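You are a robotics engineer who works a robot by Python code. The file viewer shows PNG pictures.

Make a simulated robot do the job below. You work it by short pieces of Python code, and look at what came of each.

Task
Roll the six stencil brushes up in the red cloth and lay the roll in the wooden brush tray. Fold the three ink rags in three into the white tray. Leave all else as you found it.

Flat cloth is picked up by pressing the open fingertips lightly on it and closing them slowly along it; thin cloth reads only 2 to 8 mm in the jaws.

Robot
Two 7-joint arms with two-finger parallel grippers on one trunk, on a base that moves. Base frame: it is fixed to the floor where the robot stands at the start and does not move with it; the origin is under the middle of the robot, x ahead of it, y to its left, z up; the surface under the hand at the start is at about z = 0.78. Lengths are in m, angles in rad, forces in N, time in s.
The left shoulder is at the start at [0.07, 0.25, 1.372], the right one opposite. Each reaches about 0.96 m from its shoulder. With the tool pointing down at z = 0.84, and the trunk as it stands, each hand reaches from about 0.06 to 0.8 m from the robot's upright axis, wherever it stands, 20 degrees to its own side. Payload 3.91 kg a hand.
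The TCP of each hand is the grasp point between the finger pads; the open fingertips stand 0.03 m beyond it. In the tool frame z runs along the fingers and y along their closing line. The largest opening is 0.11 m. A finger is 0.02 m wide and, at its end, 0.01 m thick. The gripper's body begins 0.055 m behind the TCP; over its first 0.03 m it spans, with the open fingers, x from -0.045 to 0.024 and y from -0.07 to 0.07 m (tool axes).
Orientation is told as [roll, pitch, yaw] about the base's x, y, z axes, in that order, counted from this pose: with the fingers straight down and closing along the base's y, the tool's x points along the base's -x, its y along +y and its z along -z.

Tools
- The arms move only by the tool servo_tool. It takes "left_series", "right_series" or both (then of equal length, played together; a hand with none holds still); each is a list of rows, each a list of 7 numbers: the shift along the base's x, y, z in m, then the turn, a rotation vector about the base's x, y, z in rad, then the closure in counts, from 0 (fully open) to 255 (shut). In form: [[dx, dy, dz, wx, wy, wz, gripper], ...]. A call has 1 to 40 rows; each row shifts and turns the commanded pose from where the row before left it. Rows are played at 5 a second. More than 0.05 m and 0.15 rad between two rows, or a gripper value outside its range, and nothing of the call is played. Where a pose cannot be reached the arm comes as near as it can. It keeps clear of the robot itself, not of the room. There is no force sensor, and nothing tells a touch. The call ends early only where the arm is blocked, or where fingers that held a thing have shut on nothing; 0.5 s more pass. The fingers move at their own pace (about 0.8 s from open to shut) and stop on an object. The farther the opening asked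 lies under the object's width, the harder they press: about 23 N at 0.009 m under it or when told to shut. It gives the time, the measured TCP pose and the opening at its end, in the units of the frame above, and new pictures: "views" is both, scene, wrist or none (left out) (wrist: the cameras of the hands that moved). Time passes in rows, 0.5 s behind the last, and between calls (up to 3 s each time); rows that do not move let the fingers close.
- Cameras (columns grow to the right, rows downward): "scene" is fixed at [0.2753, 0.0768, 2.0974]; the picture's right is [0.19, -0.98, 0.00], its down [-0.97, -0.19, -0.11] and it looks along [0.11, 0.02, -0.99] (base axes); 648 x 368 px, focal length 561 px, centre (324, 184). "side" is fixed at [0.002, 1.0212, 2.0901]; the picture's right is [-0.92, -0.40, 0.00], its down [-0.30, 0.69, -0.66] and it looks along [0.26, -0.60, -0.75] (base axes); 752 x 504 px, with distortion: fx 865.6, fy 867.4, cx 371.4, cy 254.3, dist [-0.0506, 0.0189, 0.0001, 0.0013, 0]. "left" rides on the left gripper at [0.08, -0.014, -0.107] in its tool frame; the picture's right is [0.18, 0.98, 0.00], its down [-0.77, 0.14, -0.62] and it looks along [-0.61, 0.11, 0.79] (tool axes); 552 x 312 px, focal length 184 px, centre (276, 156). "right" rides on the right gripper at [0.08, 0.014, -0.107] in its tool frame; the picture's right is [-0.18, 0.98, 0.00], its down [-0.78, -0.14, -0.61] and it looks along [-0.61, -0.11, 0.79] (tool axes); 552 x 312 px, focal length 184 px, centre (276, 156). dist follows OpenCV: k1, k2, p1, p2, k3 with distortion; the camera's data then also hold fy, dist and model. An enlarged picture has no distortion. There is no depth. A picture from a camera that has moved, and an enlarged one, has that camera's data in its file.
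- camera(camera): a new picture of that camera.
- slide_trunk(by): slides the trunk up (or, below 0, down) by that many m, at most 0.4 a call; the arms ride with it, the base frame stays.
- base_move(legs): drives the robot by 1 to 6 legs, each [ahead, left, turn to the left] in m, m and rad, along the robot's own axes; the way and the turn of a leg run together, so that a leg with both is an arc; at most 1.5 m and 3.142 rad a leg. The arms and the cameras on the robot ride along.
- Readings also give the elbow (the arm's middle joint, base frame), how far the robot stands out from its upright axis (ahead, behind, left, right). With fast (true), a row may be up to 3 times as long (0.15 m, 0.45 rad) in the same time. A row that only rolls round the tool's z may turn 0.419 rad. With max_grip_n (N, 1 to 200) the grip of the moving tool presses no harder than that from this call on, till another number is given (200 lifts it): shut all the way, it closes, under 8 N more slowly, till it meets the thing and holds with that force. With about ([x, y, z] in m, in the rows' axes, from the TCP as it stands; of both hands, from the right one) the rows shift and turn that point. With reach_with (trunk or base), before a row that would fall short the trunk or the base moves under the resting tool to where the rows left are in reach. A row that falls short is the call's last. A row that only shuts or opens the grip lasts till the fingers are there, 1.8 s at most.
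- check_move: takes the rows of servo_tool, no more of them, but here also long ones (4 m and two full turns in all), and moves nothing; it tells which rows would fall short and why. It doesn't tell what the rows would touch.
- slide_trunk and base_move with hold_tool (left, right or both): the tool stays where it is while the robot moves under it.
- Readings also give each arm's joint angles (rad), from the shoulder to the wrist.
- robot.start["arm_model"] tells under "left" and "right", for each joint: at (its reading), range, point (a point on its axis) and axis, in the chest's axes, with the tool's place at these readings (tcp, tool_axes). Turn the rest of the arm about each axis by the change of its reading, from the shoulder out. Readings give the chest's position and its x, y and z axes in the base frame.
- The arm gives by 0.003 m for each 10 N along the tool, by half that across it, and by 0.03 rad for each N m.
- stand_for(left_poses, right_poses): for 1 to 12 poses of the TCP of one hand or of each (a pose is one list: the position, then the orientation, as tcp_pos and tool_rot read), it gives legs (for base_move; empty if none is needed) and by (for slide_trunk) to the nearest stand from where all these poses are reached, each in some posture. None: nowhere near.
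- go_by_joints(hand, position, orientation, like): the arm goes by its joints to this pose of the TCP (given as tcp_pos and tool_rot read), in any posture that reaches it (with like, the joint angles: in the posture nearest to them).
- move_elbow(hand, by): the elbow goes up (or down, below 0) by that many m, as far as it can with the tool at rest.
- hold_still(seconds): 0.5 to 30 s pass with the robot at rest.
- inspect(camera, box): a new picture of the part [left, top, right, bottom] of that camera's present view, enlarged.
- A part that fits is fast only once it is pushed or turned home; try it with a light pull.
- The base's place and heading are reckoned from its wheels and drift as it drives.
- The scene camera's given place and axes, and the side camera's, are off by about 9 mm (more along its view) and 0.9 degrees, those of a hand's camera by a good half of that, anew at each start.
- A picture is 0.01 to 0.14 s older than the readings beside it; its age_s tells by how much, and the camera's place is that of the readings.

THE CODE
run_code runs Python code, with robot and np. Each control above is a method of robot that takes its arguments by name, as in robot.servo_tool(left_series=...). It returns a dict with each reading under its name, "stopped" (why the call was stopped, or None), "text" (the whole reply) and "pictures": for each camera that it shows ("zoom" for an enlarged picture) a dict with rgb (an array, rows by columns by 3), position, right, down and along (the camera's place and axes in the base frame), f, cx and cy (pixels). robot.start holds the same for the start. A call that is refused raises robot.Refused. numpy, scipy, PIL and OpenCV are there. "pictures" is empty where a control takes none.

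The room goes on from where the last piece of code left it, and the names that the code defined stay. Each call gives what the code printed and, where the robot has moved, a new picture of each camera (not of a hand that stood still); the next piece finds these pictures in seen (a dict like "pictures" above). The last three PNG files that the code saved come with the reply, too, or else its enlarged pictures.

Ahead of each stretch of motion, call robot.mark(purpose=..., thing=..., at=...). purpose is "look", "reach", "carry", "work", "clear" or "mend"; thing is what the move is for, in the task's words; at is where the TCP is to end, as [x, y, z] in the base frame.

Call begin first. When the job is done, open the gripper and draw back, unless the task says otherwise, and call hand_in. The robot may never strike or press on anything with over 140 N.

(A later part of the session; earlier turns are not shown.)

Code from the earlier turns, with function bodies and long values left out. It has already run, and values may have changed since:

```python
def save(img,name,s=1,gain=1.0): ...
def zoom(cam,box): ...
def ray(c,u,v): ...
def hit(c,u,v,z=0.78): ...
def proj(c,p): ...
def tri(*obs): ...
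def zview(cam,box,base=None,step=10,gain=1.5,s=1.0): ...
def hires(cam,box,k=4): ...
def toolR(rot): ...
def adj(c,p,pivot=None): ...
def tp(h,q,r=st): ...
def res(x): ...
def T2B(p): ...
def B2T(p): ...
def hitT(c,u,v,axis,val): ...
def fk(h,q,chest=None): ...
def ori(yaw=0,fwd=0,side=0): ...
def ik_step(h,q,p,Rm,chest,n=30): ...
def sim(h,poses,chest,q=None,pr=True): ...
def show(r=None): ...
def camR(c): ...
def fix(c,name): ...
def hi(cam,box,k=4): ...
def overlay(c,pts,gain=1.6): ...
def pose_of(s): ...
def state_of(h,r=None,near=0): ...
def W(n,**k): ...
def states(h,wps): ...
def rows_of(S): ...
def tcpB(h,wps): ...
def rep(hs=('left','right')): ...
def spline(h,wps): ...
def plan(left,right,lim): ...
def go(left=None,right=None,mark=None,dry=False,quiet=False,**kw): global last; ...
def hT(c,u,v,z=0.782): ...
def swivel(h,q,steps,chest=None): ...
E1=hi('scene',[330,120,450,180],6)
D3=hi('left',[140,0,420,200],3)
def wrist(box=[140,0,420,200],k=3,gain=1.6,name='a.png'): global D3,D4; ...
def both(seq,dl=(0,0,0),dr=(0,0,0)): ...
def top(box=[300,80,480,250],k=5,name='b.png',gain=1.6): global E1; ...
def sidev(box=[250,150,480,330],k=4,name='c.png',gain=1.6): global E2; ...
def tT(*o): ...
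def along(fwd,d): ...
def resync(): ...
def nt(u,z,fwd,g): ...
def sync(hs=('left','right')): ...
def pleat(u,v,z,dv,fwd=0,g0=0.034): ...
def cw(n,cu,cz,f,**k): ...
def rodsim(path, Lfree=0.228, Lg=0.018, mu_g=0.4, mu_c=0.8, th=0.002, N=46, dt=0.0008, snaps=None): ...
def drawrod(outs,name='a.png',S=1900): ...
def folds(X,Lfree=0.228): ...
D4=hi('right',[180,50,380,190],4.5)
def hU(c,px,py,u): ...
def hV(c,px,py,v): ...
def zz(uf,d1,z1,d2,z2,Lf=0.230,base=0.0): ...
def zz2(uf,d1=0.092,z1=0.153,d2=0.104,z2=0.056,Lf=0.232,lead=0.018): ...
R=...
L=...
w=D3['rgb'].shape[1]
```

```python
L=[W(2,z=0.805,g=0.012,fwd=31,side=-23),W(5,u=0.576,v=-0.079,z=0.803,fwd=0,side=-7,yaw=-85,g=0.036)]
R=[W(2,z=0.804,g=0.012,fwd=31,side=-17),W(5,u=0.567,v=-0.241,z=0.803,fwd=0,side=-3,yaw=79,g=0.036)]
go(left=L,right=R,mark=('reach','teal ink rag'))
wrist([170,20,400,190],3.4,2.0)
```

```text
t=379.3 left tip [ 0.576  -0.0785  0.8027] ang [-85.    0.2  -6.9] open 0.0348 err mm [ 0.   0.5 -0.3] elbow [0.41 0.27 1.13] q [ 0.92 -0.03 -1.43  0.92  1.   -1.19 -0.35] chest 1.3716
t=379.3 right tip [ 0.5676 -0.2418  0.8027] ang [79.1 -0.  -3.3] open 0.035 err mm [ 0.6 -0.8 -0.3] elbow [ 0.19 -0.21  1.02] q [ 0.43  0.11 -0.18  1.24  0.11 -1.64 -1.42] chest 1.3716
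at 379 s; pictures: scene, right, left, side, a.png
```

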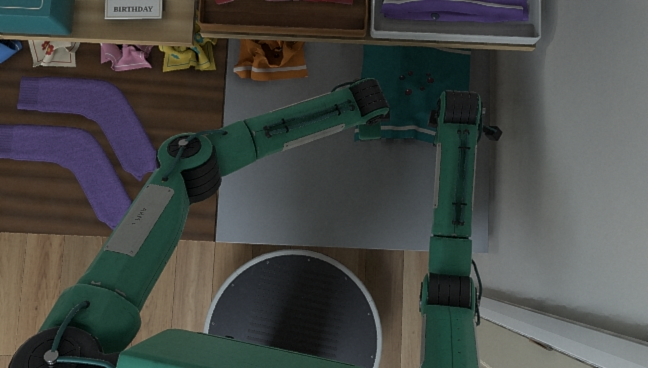

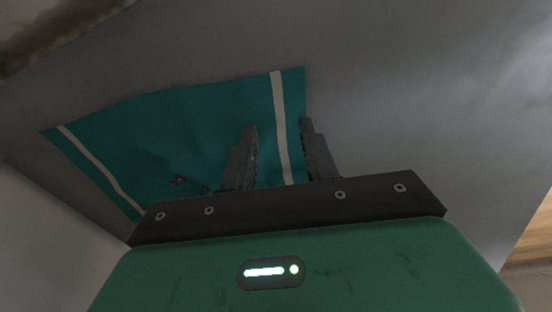

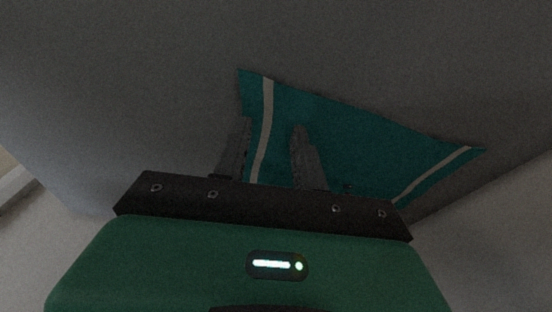

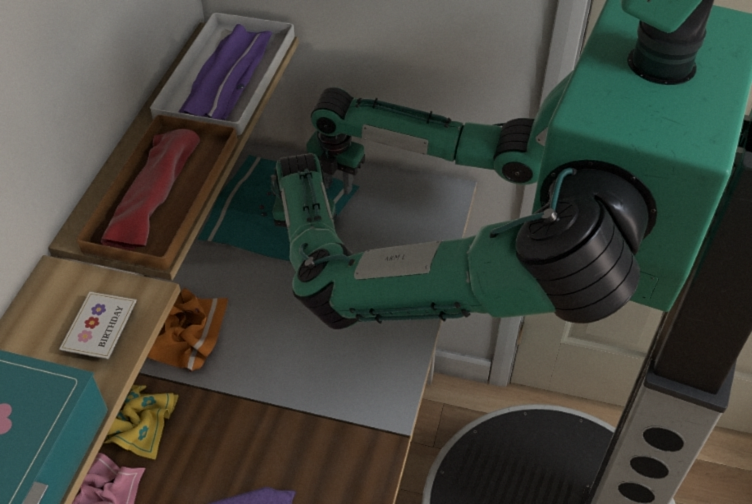

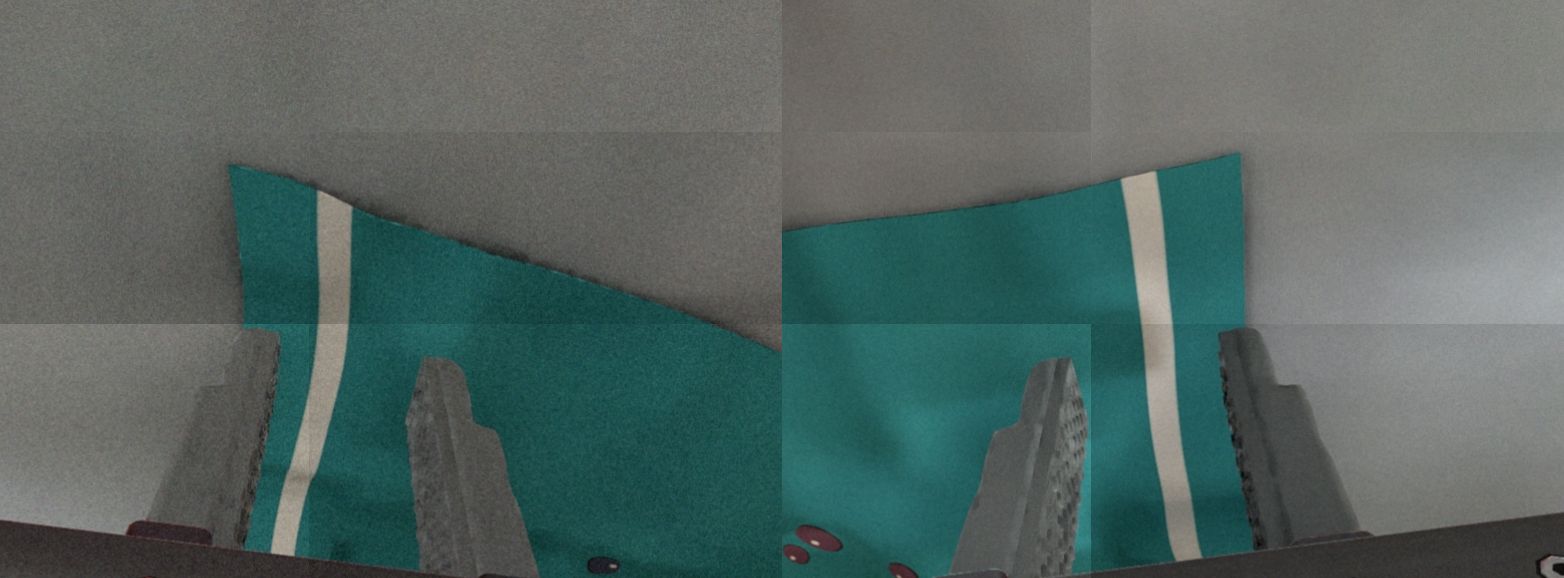

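```python
w=D3['rgb'].shape[1]
def edge_pinch(c,e1,e2,dist,z,side,hand):
    d=(e2-e1)[:2];d/=np.linalg.norm(d);n=np.array([-d[1],d[0]]);n*=np.sign(n[0])
    p=e2[:2]+d*(dist-np.linalg.norm((e2-c)[:2]))
    ctr=p+n*(0.0065+0.0175);yaw=np.degrees(np.arctan2(n[1],n[0]))+(-90 if hand=='left' else 90)
    print(hand,'corner',c,'edge pt',p,'centre',ctr,'yaw',round(yaw,1))
    return [W(2,u=ctr[0],v=ctr[1],z=z+0.0075,side=side,yaw=yaw),W(2,z=z),W(6,du=0.009*n[0],dv=0.009*n[1],g=0.009,dz=0.0003),W(1,g=0)]
sync()
L=edge_pinch(hT(D3,229,164,0.782),hT(D3,241,262,0.782),hT(D3,245,325,0.782),0.036,0.7808,-6,'left')
R=edge_pinch(hT(D4,1240-w,153,0.782),hT(D4,1243-w,240,0.782),hT(D4,1246-w,324,0.782),0.048,0.7795,-3,'right')
go(left=L,right=R,mark=('reach','teal ink rag'))
wrist([170,20,400,190],3.4,2.0)
```

```text
left corner [ 0.5387 -0.043   0.782 ] edge pt [ 0.5466 -0.0781] centre [ 0.5702 -0.0737] yaw -79.5
right corner [ 0.5323 -0.2792  0.782 ] edge pt [ 0.5438 -0.2326] centre [ 0.5671 -0.2383] yaw 76.2
t=387.2 left tip [ 0.5786 -0.0724  0.7836] ang [-79.5  -0.   -5.9] open 0.0025 err mm [-0.4 -0.3  2.5] elbow [0.4  0.26 1.13] q [ 0.9  -0.06 -1.41  0.83  0.98 -1.17 -0.3 ] chest 1.3716
t=387.2 right tip [ 0.5766 -0.2406  0.7819] ang [76.  -0.  -2.9] open 0.0022 err mm [ 0.7 -0.1  2.1] elbow [ 0.2  -0.21  1.02] q [ 0.46  0.09 -0.17  1.13  0.1  -1.57 -1.38] chest 1.3716
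at 387 s; pictures: scene, right, left, side, a.png
```

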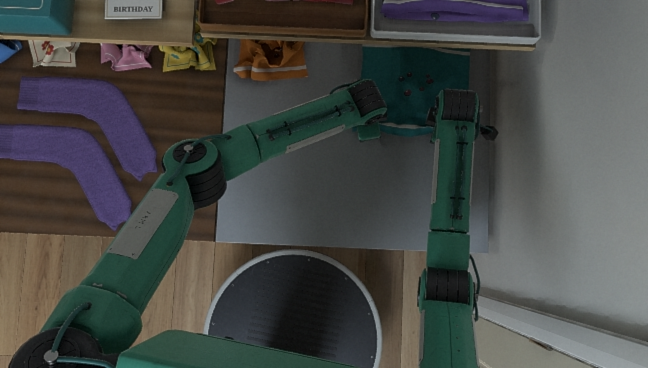

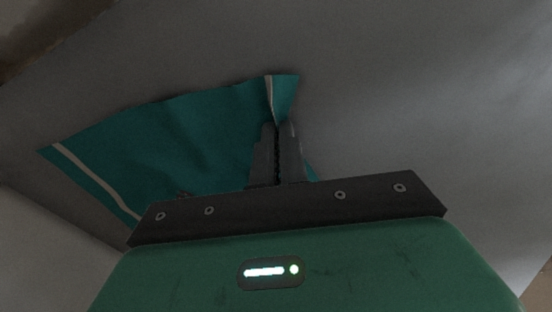

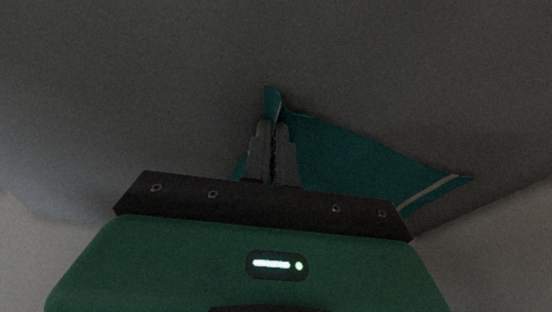

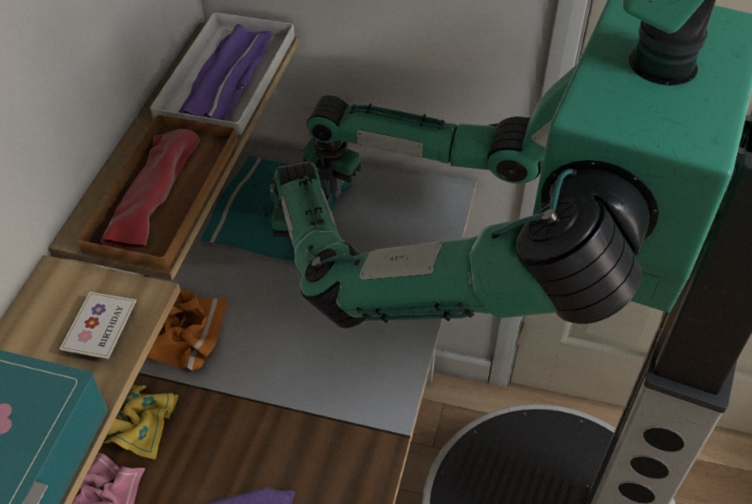

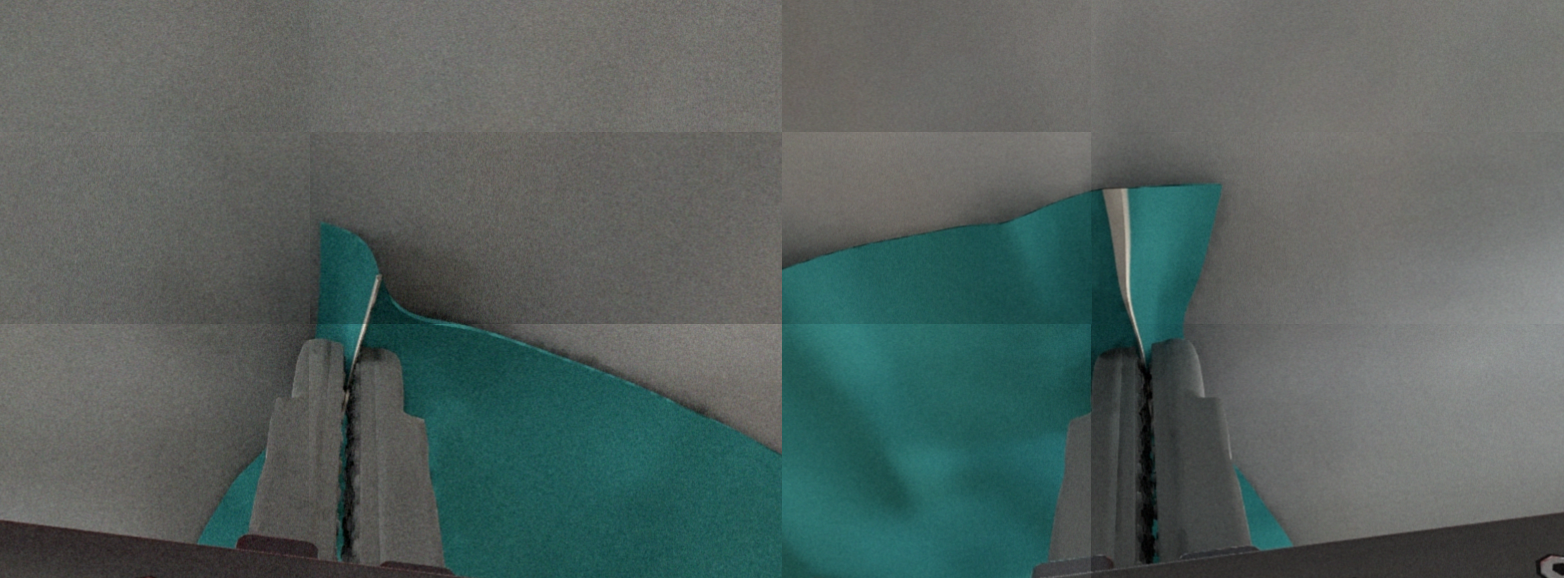

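```python
dl,dr=(-0.0025,0.0885,0),(0.0025,-0.0885,0)
L=[W(2,z=0.805,u=0.572,v=-0.070),W(5,u=0.545,v=-0.066,z=0.93,fwd=10,yaw=-90,side=-7),W(6,u=0.555,v=-0.075,z=1.12,fwd=30,side=-8),W(7,u=0.625,v=-0.092,z=1.338,fwd=56),W(4,u=0.700,v=-0.101,z=1.370,fwd=59),W(7,u=0.7965,v=-0.1035,z=1.366,fwd=57)]
R=[W(2,z=0.805,u=0.573,v=-0.240),W(5,u=0.549,v=-0.241,z=0.93,fwd=10,yaw=90,side=-5),W(6,u=0.560,v=-0.252,z=1.12,fwd=30,side=-8),W(7,u=0.630,v=-0.269,z=1.338,fwd=56,side=-11),W(4,u=0.705,v=-0.278,z=1.370,fwd=59,side=-11),W(7,u=0.8015,v=-0.2805,z=1.366,fwd=57)]
go(left=L,right=R,dry=True)
go(left=L,right=R,mark=('carry','teal ink rag'))
wrist([100,0,452,200],2.25,1.6);sidev([130,0,310,150],5.5)
```

```text
CHECK: 31 rows every row is in reach {'left': (array([ 1.64,  0.01, -1.35,  1.13,  0.64, -1.33, -0.35]), np.float64(0.0), np.float64(0.259)), 'right': (array([ 1.1 ,  0.12, -0.17,  1.38,  0.08, -1.47, -1.51]), np.float64(0.0), np.float64(-0.267))}
t=394.6 left tip [ 0.797  -0.1033  1.3662] ang [-90.1  56.8  -7.7] open 0.0025 err mm [0.5 0.2 0.2] elbow [0.49 0.27 1.41] q [ 1.64  0.02 -1.36  1.15  0.64 -1.35 -0.34] chest 1.3729
t=394.6 right tip [ 0.8014 -0.2802  1.3664] ang [ 89.9  57.2 -10.8] open 0.0022 err mm [-0.1  0.3  0.4] elbow [ 0.37 -0.24  1.21] q [ 1.09  0.12 -0.16  1.42  0.08 -1.48 -1.52] chest 1.3729
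at 395 s; pictures: scene, right, left, side, a.png, c.png
```

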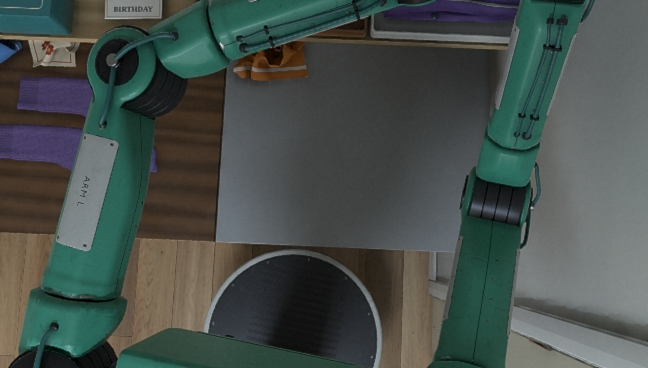

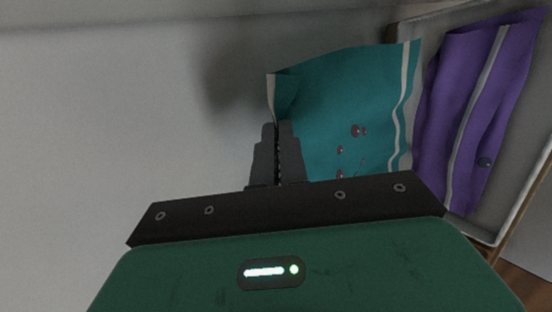

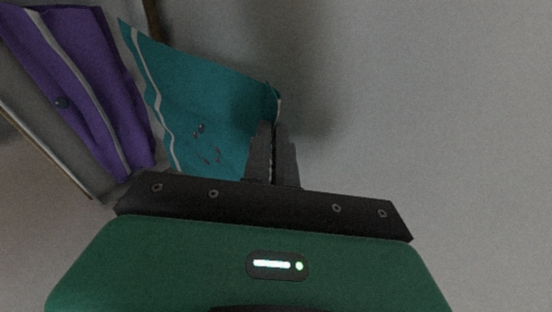

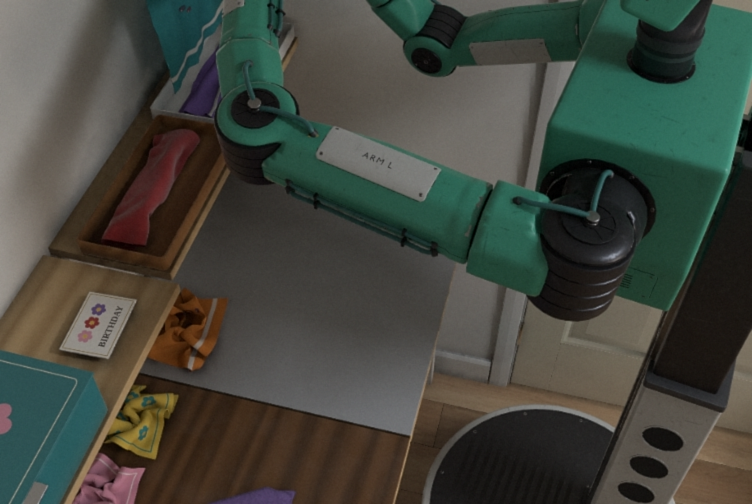

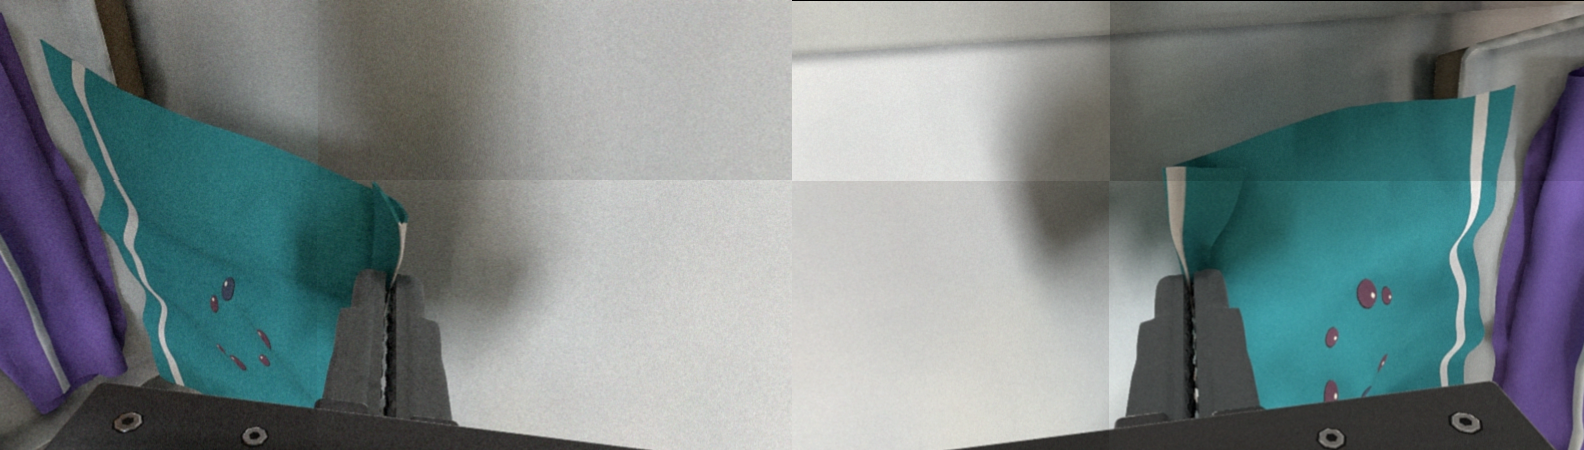

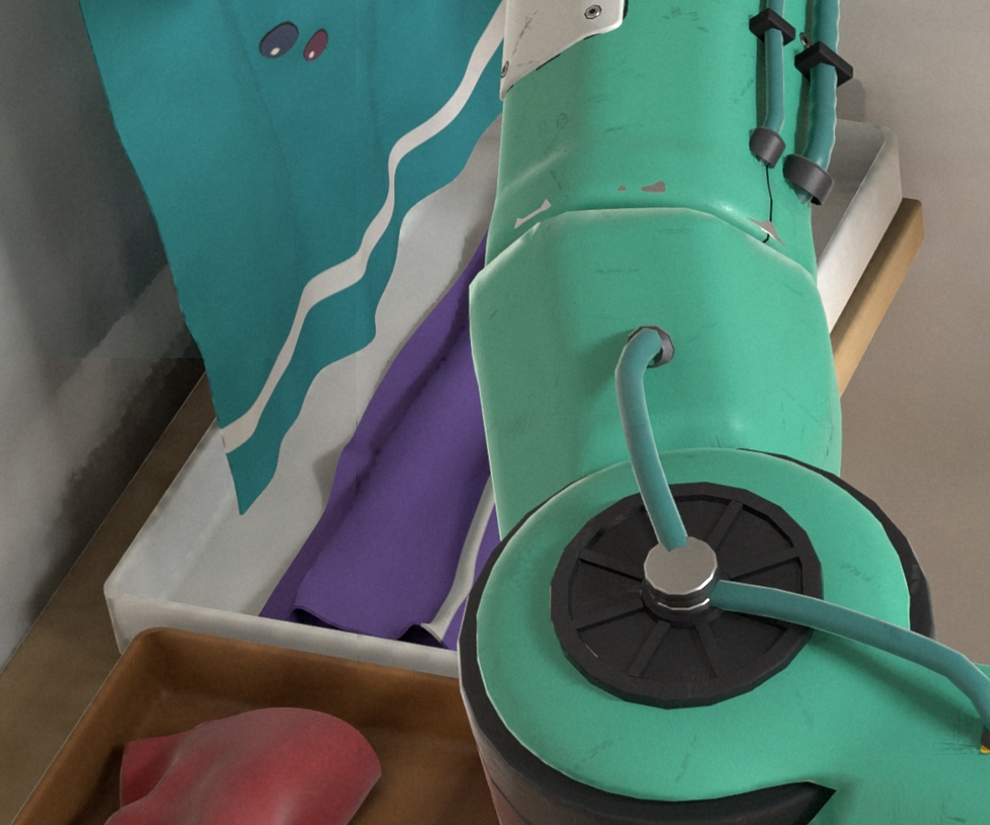

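```python
w=D3['rgb'].shape[1]
p,e=tT((D3,40,39),(E2,241,515));print('BL',p,e)
z=p[2]
print('BR',hT(D4,1516-w,85,z))
print([np.round(hT(E2,*q,z),3) for q in [(283,440),(325,367),(372,338),(403,220),(460,175),(500,115)]])
print([np.round(hT(D4,q[0]-w,q[1],z),3) for q in [(1498,180),(1478,255),(1485,310),(1462,360)]])
print('purple fold2 top',tT((D3,0,15),(E2,296,608)))
```

```text
BL [ 0.8079 -0.0795  1.1308] [0.0009, 0.0009]
BR [ 0.815  -0.3272  1.1308]
[array([ 0.811, -0.119,  1.131]), array([ 0.812, -0.158,  1.131]), array([ 0.803, -0.177,  1.131]), array([ 0.818, -0.241,  1.131]), array([ 0.809, -0.27 ,  1.131]), array([ 0.808, -0.307,  1.131])]
[array([ 0.817, -0.276,  1.131]), array([ 0.822, -0.227,  1.131]), array([ 0.813, -0.188,  1.131]), array([ 0.823, -0.143,  1.131])]
purple fold2 top (array([ 0.8009, -0.0781,  1.0969]), [0.0048, 0.0048])
at 395 s; pictures: none, as the robot has not moved
```

```python
F2=1.102
seq=[W(3,u=0.797,v=-0.192,z=F2+0.243,fwd=55),W(4,u=0.768,z=F2+0.224,fwd=53),W(3,u=0.740,z=F2+0.202,fwd=49),W(5,u=0.699,z=F2+0.162,fwd=42)]
L,R=both(seq,dl,dr)
go(left=L,right=R,mark=('work','teal ink rag'))
wrist([150,0,400,200],3.1,1.6);sidev([130,0,310,150],5.5)
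```

```text
t=398.2 left tip [ 0.6969 -0.1032  1.2639] ang [-90.  42.  -8.] open 0.0025 err mm [ 0.4  0.3 -0.1] elbow [0.5  0.29 1.35] q [ 1.51  0.06 -1.34  1.41  0.76 -1.54 -0.19] chest 1.3719
t=398.2 right tip [ 0.7014 -0.2806  1.2645] ang [ 90.   41.7 -11. ] open 0.0022 err mm [-0.1 -0.1  0.5] elbow [ 0.32 -0.26  1.14] q [ 0.89  0.17 -0.16  1.68  0.11 -1.8  -1.53] chest 1.3719
at 399 s; pictures: scene, right, left, side, a.png, c.png
```

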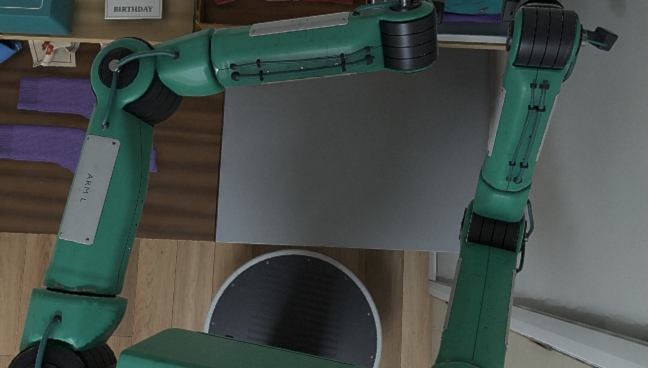

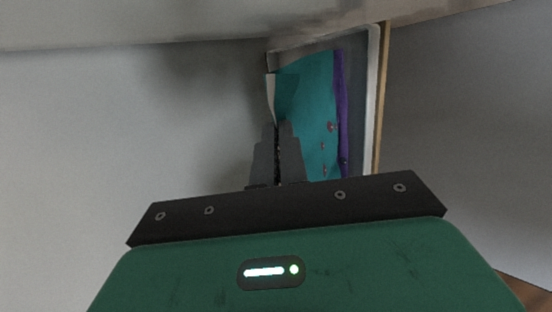

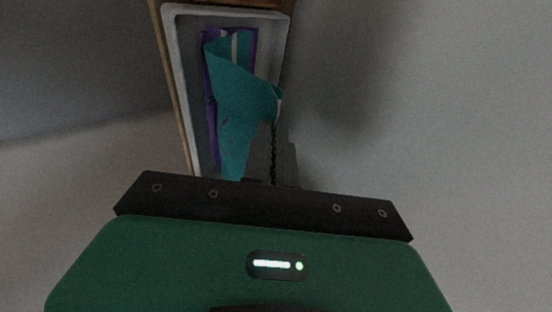

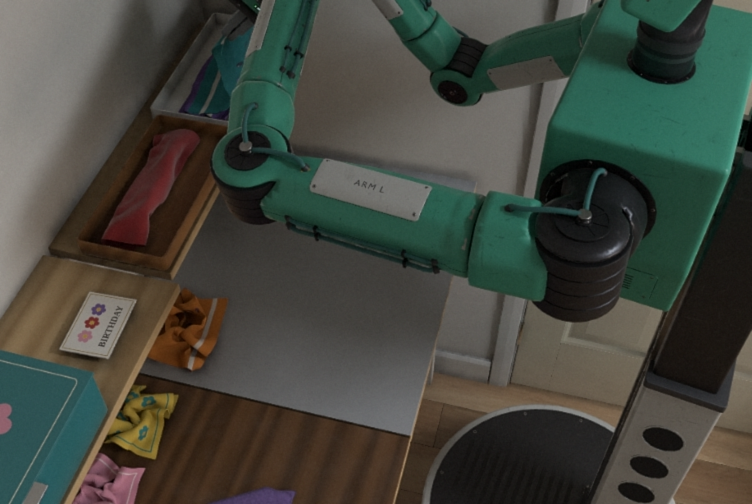

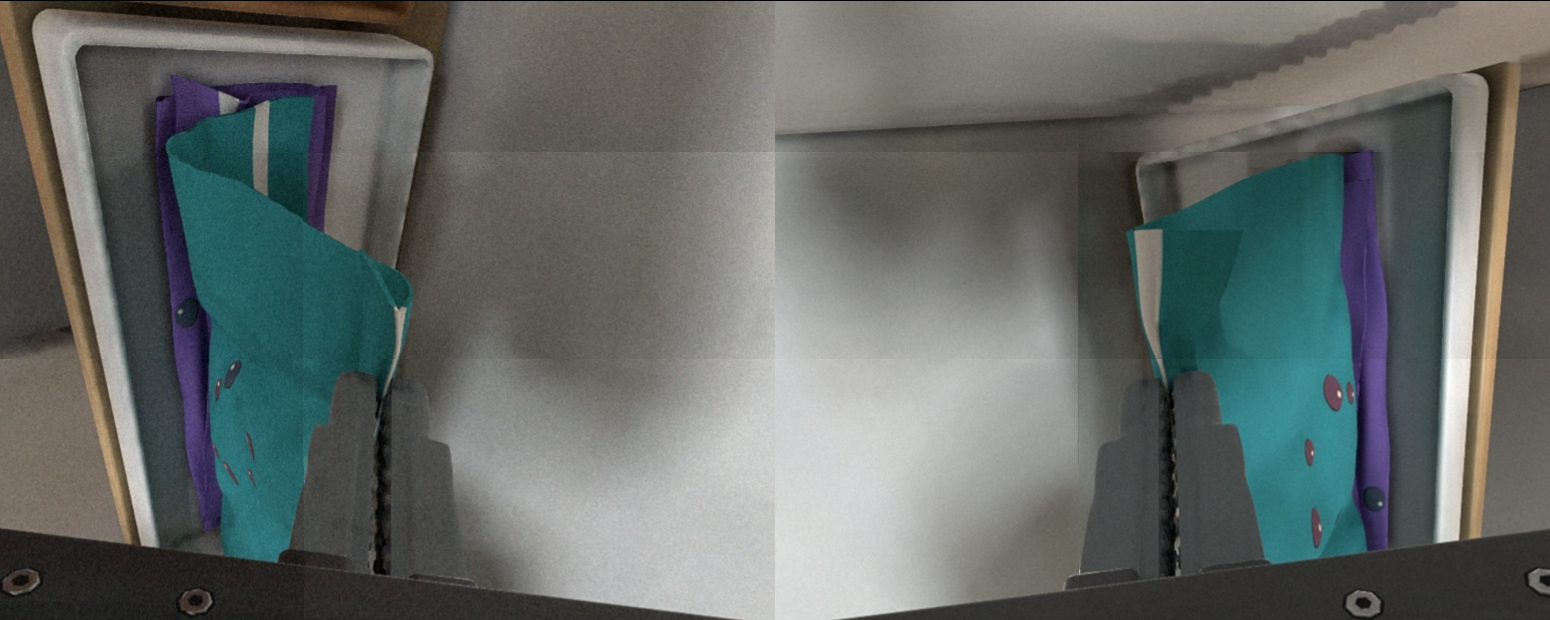

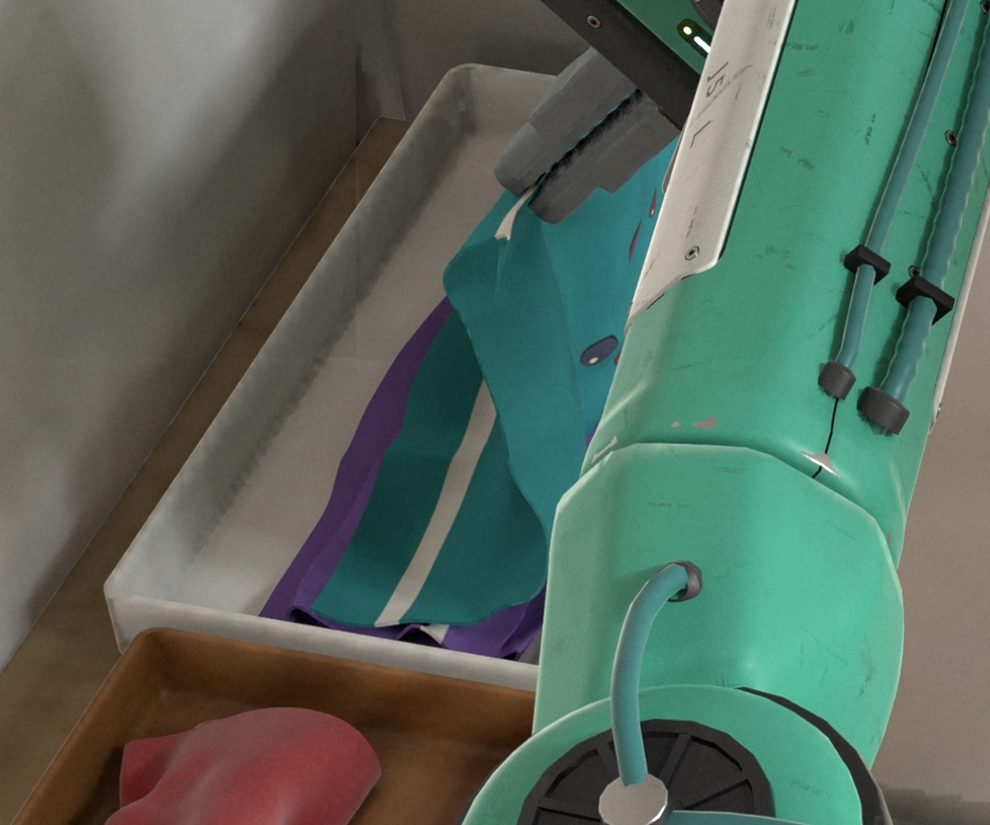

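```python
w=D3['rgb'].shape[1]
print('corner',tT((D3,314,97),(E2,310,610)),'stripe',tT((D3,262,103),(E2,386,626)),'bend',tT((D3,168,145),(E2,545,570)))
print([np.round(hT(E2,*q,1.103),3) for q in [(310,610),(355,535),(385,450),(410,385),(450,315)]])
print('bend L',[np.round(hT(D3,*q,1.115),3) for q in [(168,145),(196,290),(209,400),(222,540)]],'R',[np.round(hT(D4,q[0]-w,q[1],1.115),3) for q in [(1342,158),(1343,280),(1357,400),(1360,520)]])
pre=[(0,0.807,0.244,55),(0.8,0.777,0.224,53),(1.4,0.745,0.202,49),(2.4,0.699,0.160,42)]
outs=[]
for (u2,z2,ue) in [(0.812,0.062,0.728),(0.816,0.066,0.728)]:
  for lg in (0.009,0.013):
    o=rodsim(pre+[(3.0,0.724,0.144,39),(3.8,0.770,0.106,36),(4.6,u2,z2,32),(5.1,u2-0.016,z2-0.014,28),(5.9,0.755,0.040,14),(6.5,ue,0.027,4),(7.1,ue+0.007,0.008,1)],Lfree=0.233,Lg=lg,mu_g=0.8,N=56,dt=0.0007);print(u2,z2,lg,folds(o[-1],0.233),'edge@rev',round(o[3][-1,0],3));outs.append(o[3:])
drawrod(outs,S=1700)
```

```text
corner (array([ 0.7911, -0.0782,  1.0973]), [0.0005, 0.0005]) stripe (array([ 0.7668, -0.0817,  1.0925]), [0.0001, 0.0001]) bend (array([ 0.7082, -0.0851,  1.1239]), [0.001, 0.001])
[array([ 0.787, -0.072,  1.103]), array([ 0.787, -0.111,  1.103]), array([ 0.794, -0.155,  1.103]), array([ 0.799, -0.19 ,  1.103]), array([ 0.801, -0.23 ,  1.103])]
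bend L [array([ 0.711, -0.088,  1.115]), array([ 0.718, -0.151,  1.115]), array([ 0.721, -0.219,  1.115]), array([ 0.723, -0.35 ,  1.115])] R [array([ 0.732, -0.333,  1.115]), array([ 0.733, -0.284,  1.115]), array([ 0.728, -0.225,  1.115]), array([ 0.728, -0.155,  1.115])]
0.812 0.062 0.009 edge 0.799 s0.087@0.715 s0.162@0.786 s0.225@0.727 tip 0.735 h 0.011 edge@rev 0.799
0.812 0.062 0.013 edge 0.799 s0.083@0.718 s0.166@0.795 tip 0.735 h 0.015 edge@rev 0.799
0.816 0.066 0.009 edge 0.799 s0.087@0.715 s0.162@0.787 s0.225@0.727 tip 0.735 h 0.011 edge@rev 0.799
0.816 0.066 0.013 edge 0.799 s0.083@0.720 s0.166@0.796 tip 0.735 h 0.015 edge@rev 0.799
at 399 s; pictures: a.png
```

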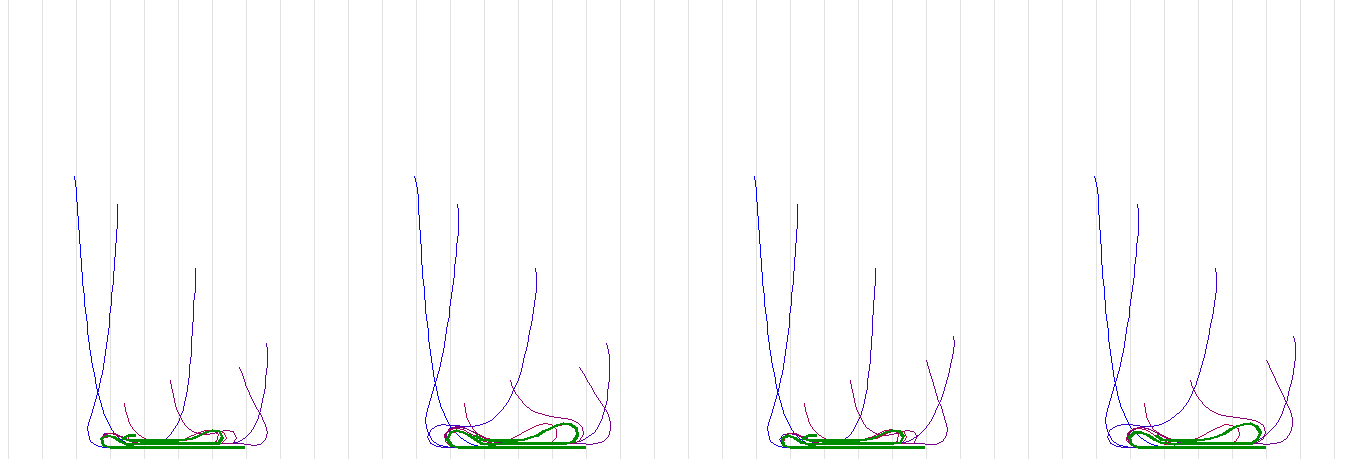

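```python
seq=[W(3,u=0.722,z=F2+0.141,fwd=39),W(4,u=0.768,z=F2+0.101,fwd=36),W(4,u=0.812,z=F2+0.058,fwd=32),W(3,u=0.799,z=F2+0.044,fwd=27),W(4,u=0.760,z=F2+0.037,fwd=13),W(3,u=0.736,z=F2+0.026,fwd=4),W(3,u=0.742,z=F2+0.006,fwd=1)]
L,R=both(seq,dl,dr)
go(left=L,right=R,mark=('work','teal ink rag'))
A=hi('left',[200,50,370,190],4.6);B=hi('right',[180,35,350,175],4.6);save(np.hstack([A['rgb'],B['rgb']]),'a.png',1,2.3)
sidev([160,70,250,135],10,gain=2.3)
```

```text
t=404.6 left tip [ 0.7391 -0.1041  1.1083] ang [-90.    1.1  -8. ] open 0.0025 err mm [-0.4 -0.6  0.3] elbow [0.46 0.19 1.31] q [ 1.4  -0.21 -1.14  0.5   1.17 -1.52 -0.75] chest 1.3717
t=404.6 right tip [ 0.7453 -0.2801  1.1083] ang [ 90.1   1.1 -11.1] open 0.0022 err mm [0.8 0.4 0.3] elbow [ 0.38 -0.23  1.22] q [ 1.13  0.07 -0.28  0.82  0.1  -1.89 -1.64] chest 1.3717
at 405 s; pictures: scene, right, left, side, a.png, c.png
```

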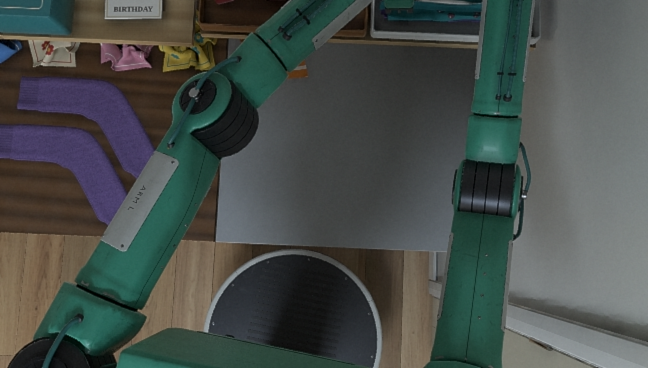

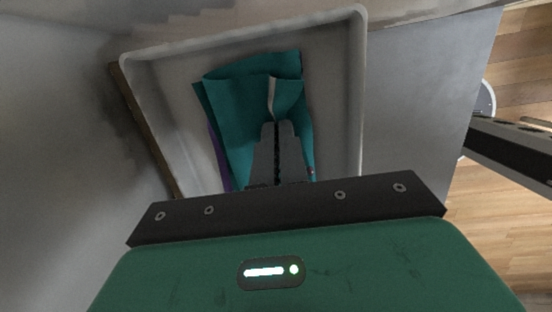

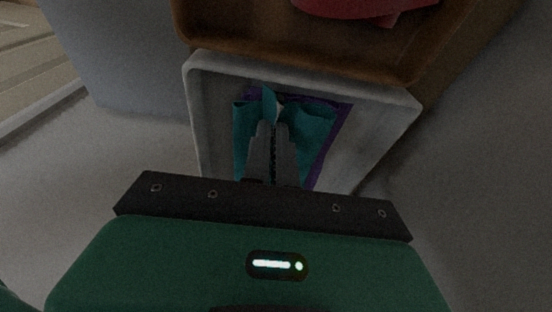

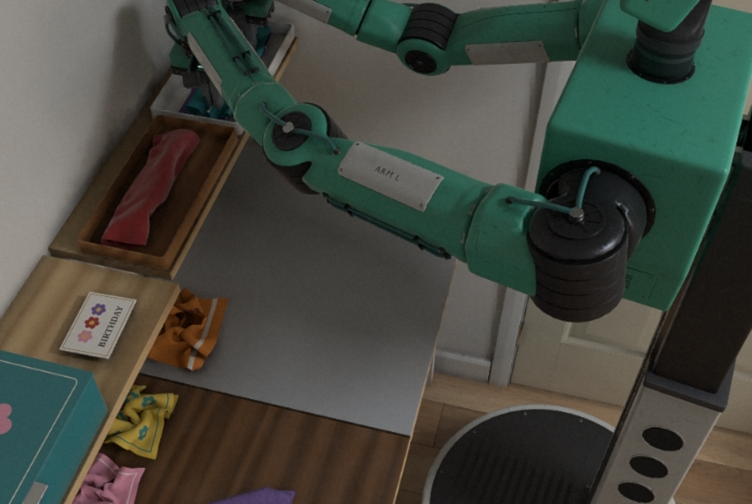

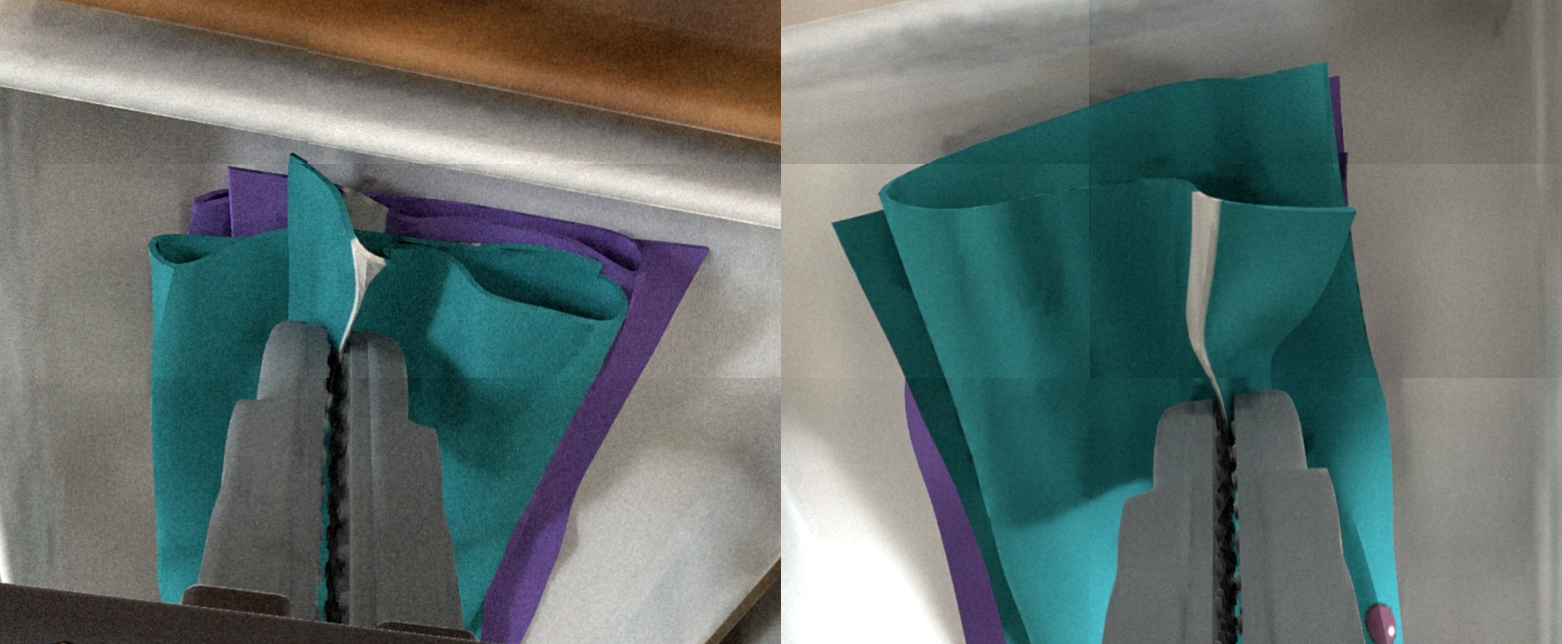

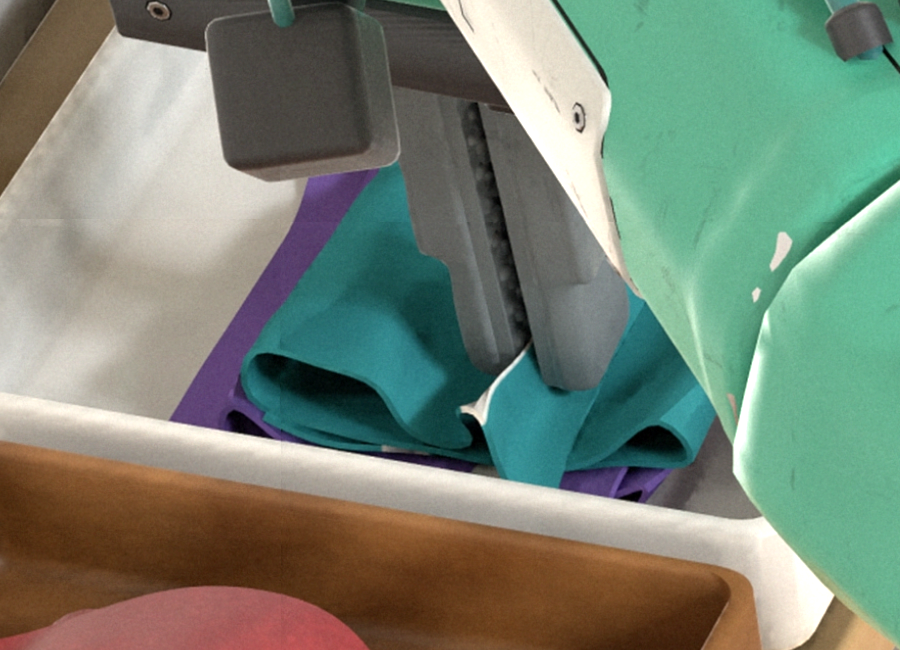

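```python
w=A['rgb'].shape[1]
print('L fold1',hT(A,150,245,1.108),'fold2',hT(A,626,305,1.112),'edge',hT(A,602,262,1.102),'| R fold1',hT(B,1326-w,64,1.106),'fold2',hT(B,880-w,192,1.112),'edge',hT(B,833-w,222,1.102))
go(left=[W(3,z=1.1005,du=0.001,fwd=0.3)],right=[W(3,z=1.1005,du=0.001,fwd=0.3)],mark=('work','teal ink rag'))
```

```text
L fold1 [ 0.7058 -0.0832  1.108 ] fold2 [ 0.7862 -0.078   1.112 ] edge [ 0.7834 -0.0763  1.102 ] | R fold1 [ 0.722  -0.3371  1.106 ] fold2 [ 0.795  -0.3316  1.112 ] edge [ 0.8095 -0.3285  1.102 ]
t=406.4 left tip [ 0.7405 -0.104   1.1012] ang [-90.    0.5  -8. ] open 0.0025 err mm [ 0.  -0.5  0.7] elbow [0.46 0.18 1.32] q [ 1.4  -0.23 -1.14  0.44  1.17 -1.51 -0.78] chest 1.3717
t=406.4 right tip [ 0.7456 -0.2798  1.1015] ang [ 90.1   0.6 -11.1] open 0.0022 err mm [0.1 0.7 1. ] elbow [ 0.38 -0.23  1.22] q [ 1.13  0.07 -0.28  0.8   0.1  -1.87 -1.64] chest 1.3717
at 406 s; pictures: scene, right, left, side
```

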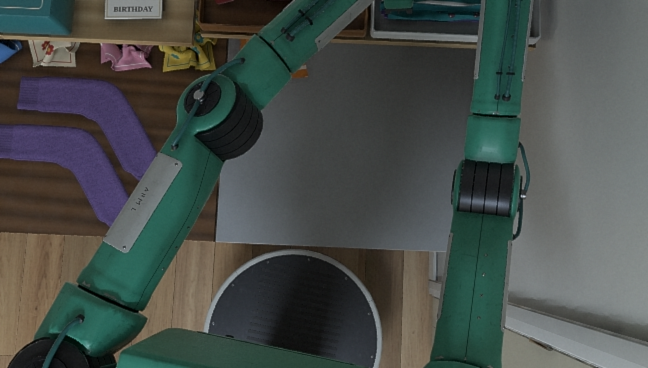

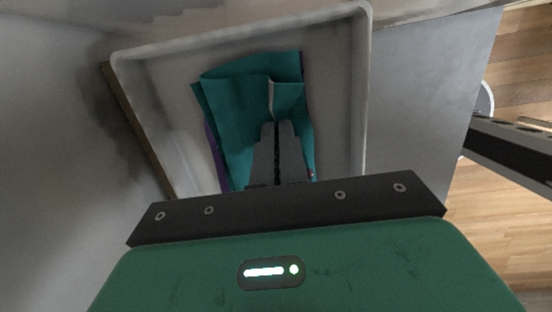

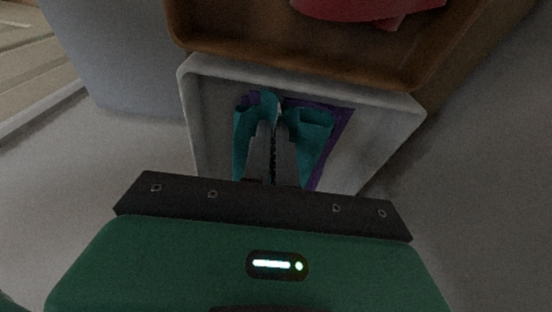

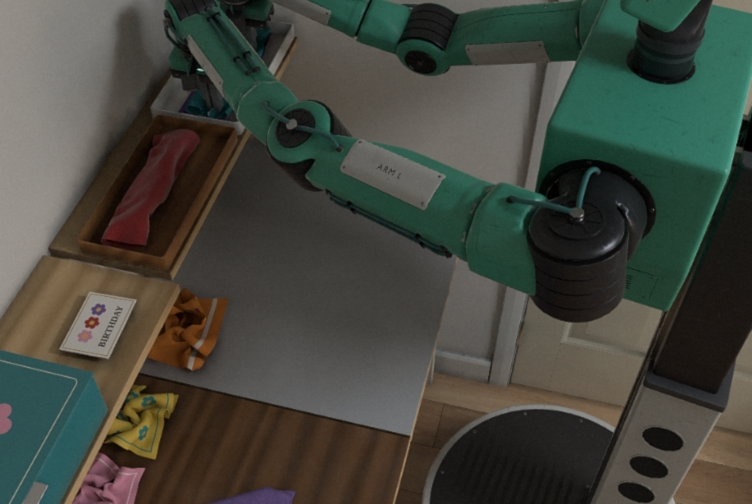

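```python
L=[W(1,z=1.0995),W(6,g=0.034,du=-0.008),W(3,z=1.132,du=-0.003,g=0.036,fwd=4),W(4,u=0.712,z=1.172,fwd=22)]
R=[W(1,z=1.0997),W(6,g=0.034,du=-0.004),W(3,z=1.132,du=-0.003,g=0.036,fwd=5),W(4,u=0.717,z=1.172,fwd=23)]
go(left=L,right=R,mark=('clear','teal ink rag'))
wrist([170,0,400,190],3.4,2.0);sidev([140,0,310,140],5.5,gain=2)
```

```text
t=410.6 left tip [ 0.7117 -0.1032  1.1723] ang [-90.   21.7  -7.8] open 0.0367 err mm [-0.3  0.3  0.3] elbow [0.49 0.27 1.32] q [ 1.42  0.01 -1.29  1.13  0.99 -1.5  -0.37] chest 1.3717
t=410.6 right tip [ 0.7165 -0.2795  1.1721] ang [ 90.   22.9 -10.9] open 0.0343 err mm [-0.5  1.   0.1] elbow [ 0.33 -0.25  1.15] q [ 0.92  0.15 -0.22  1.4   0.12 -1.88 -1.57] chest 1.3717
at 411 s; pictures: scene, right, left, side, a.png, c.png
```

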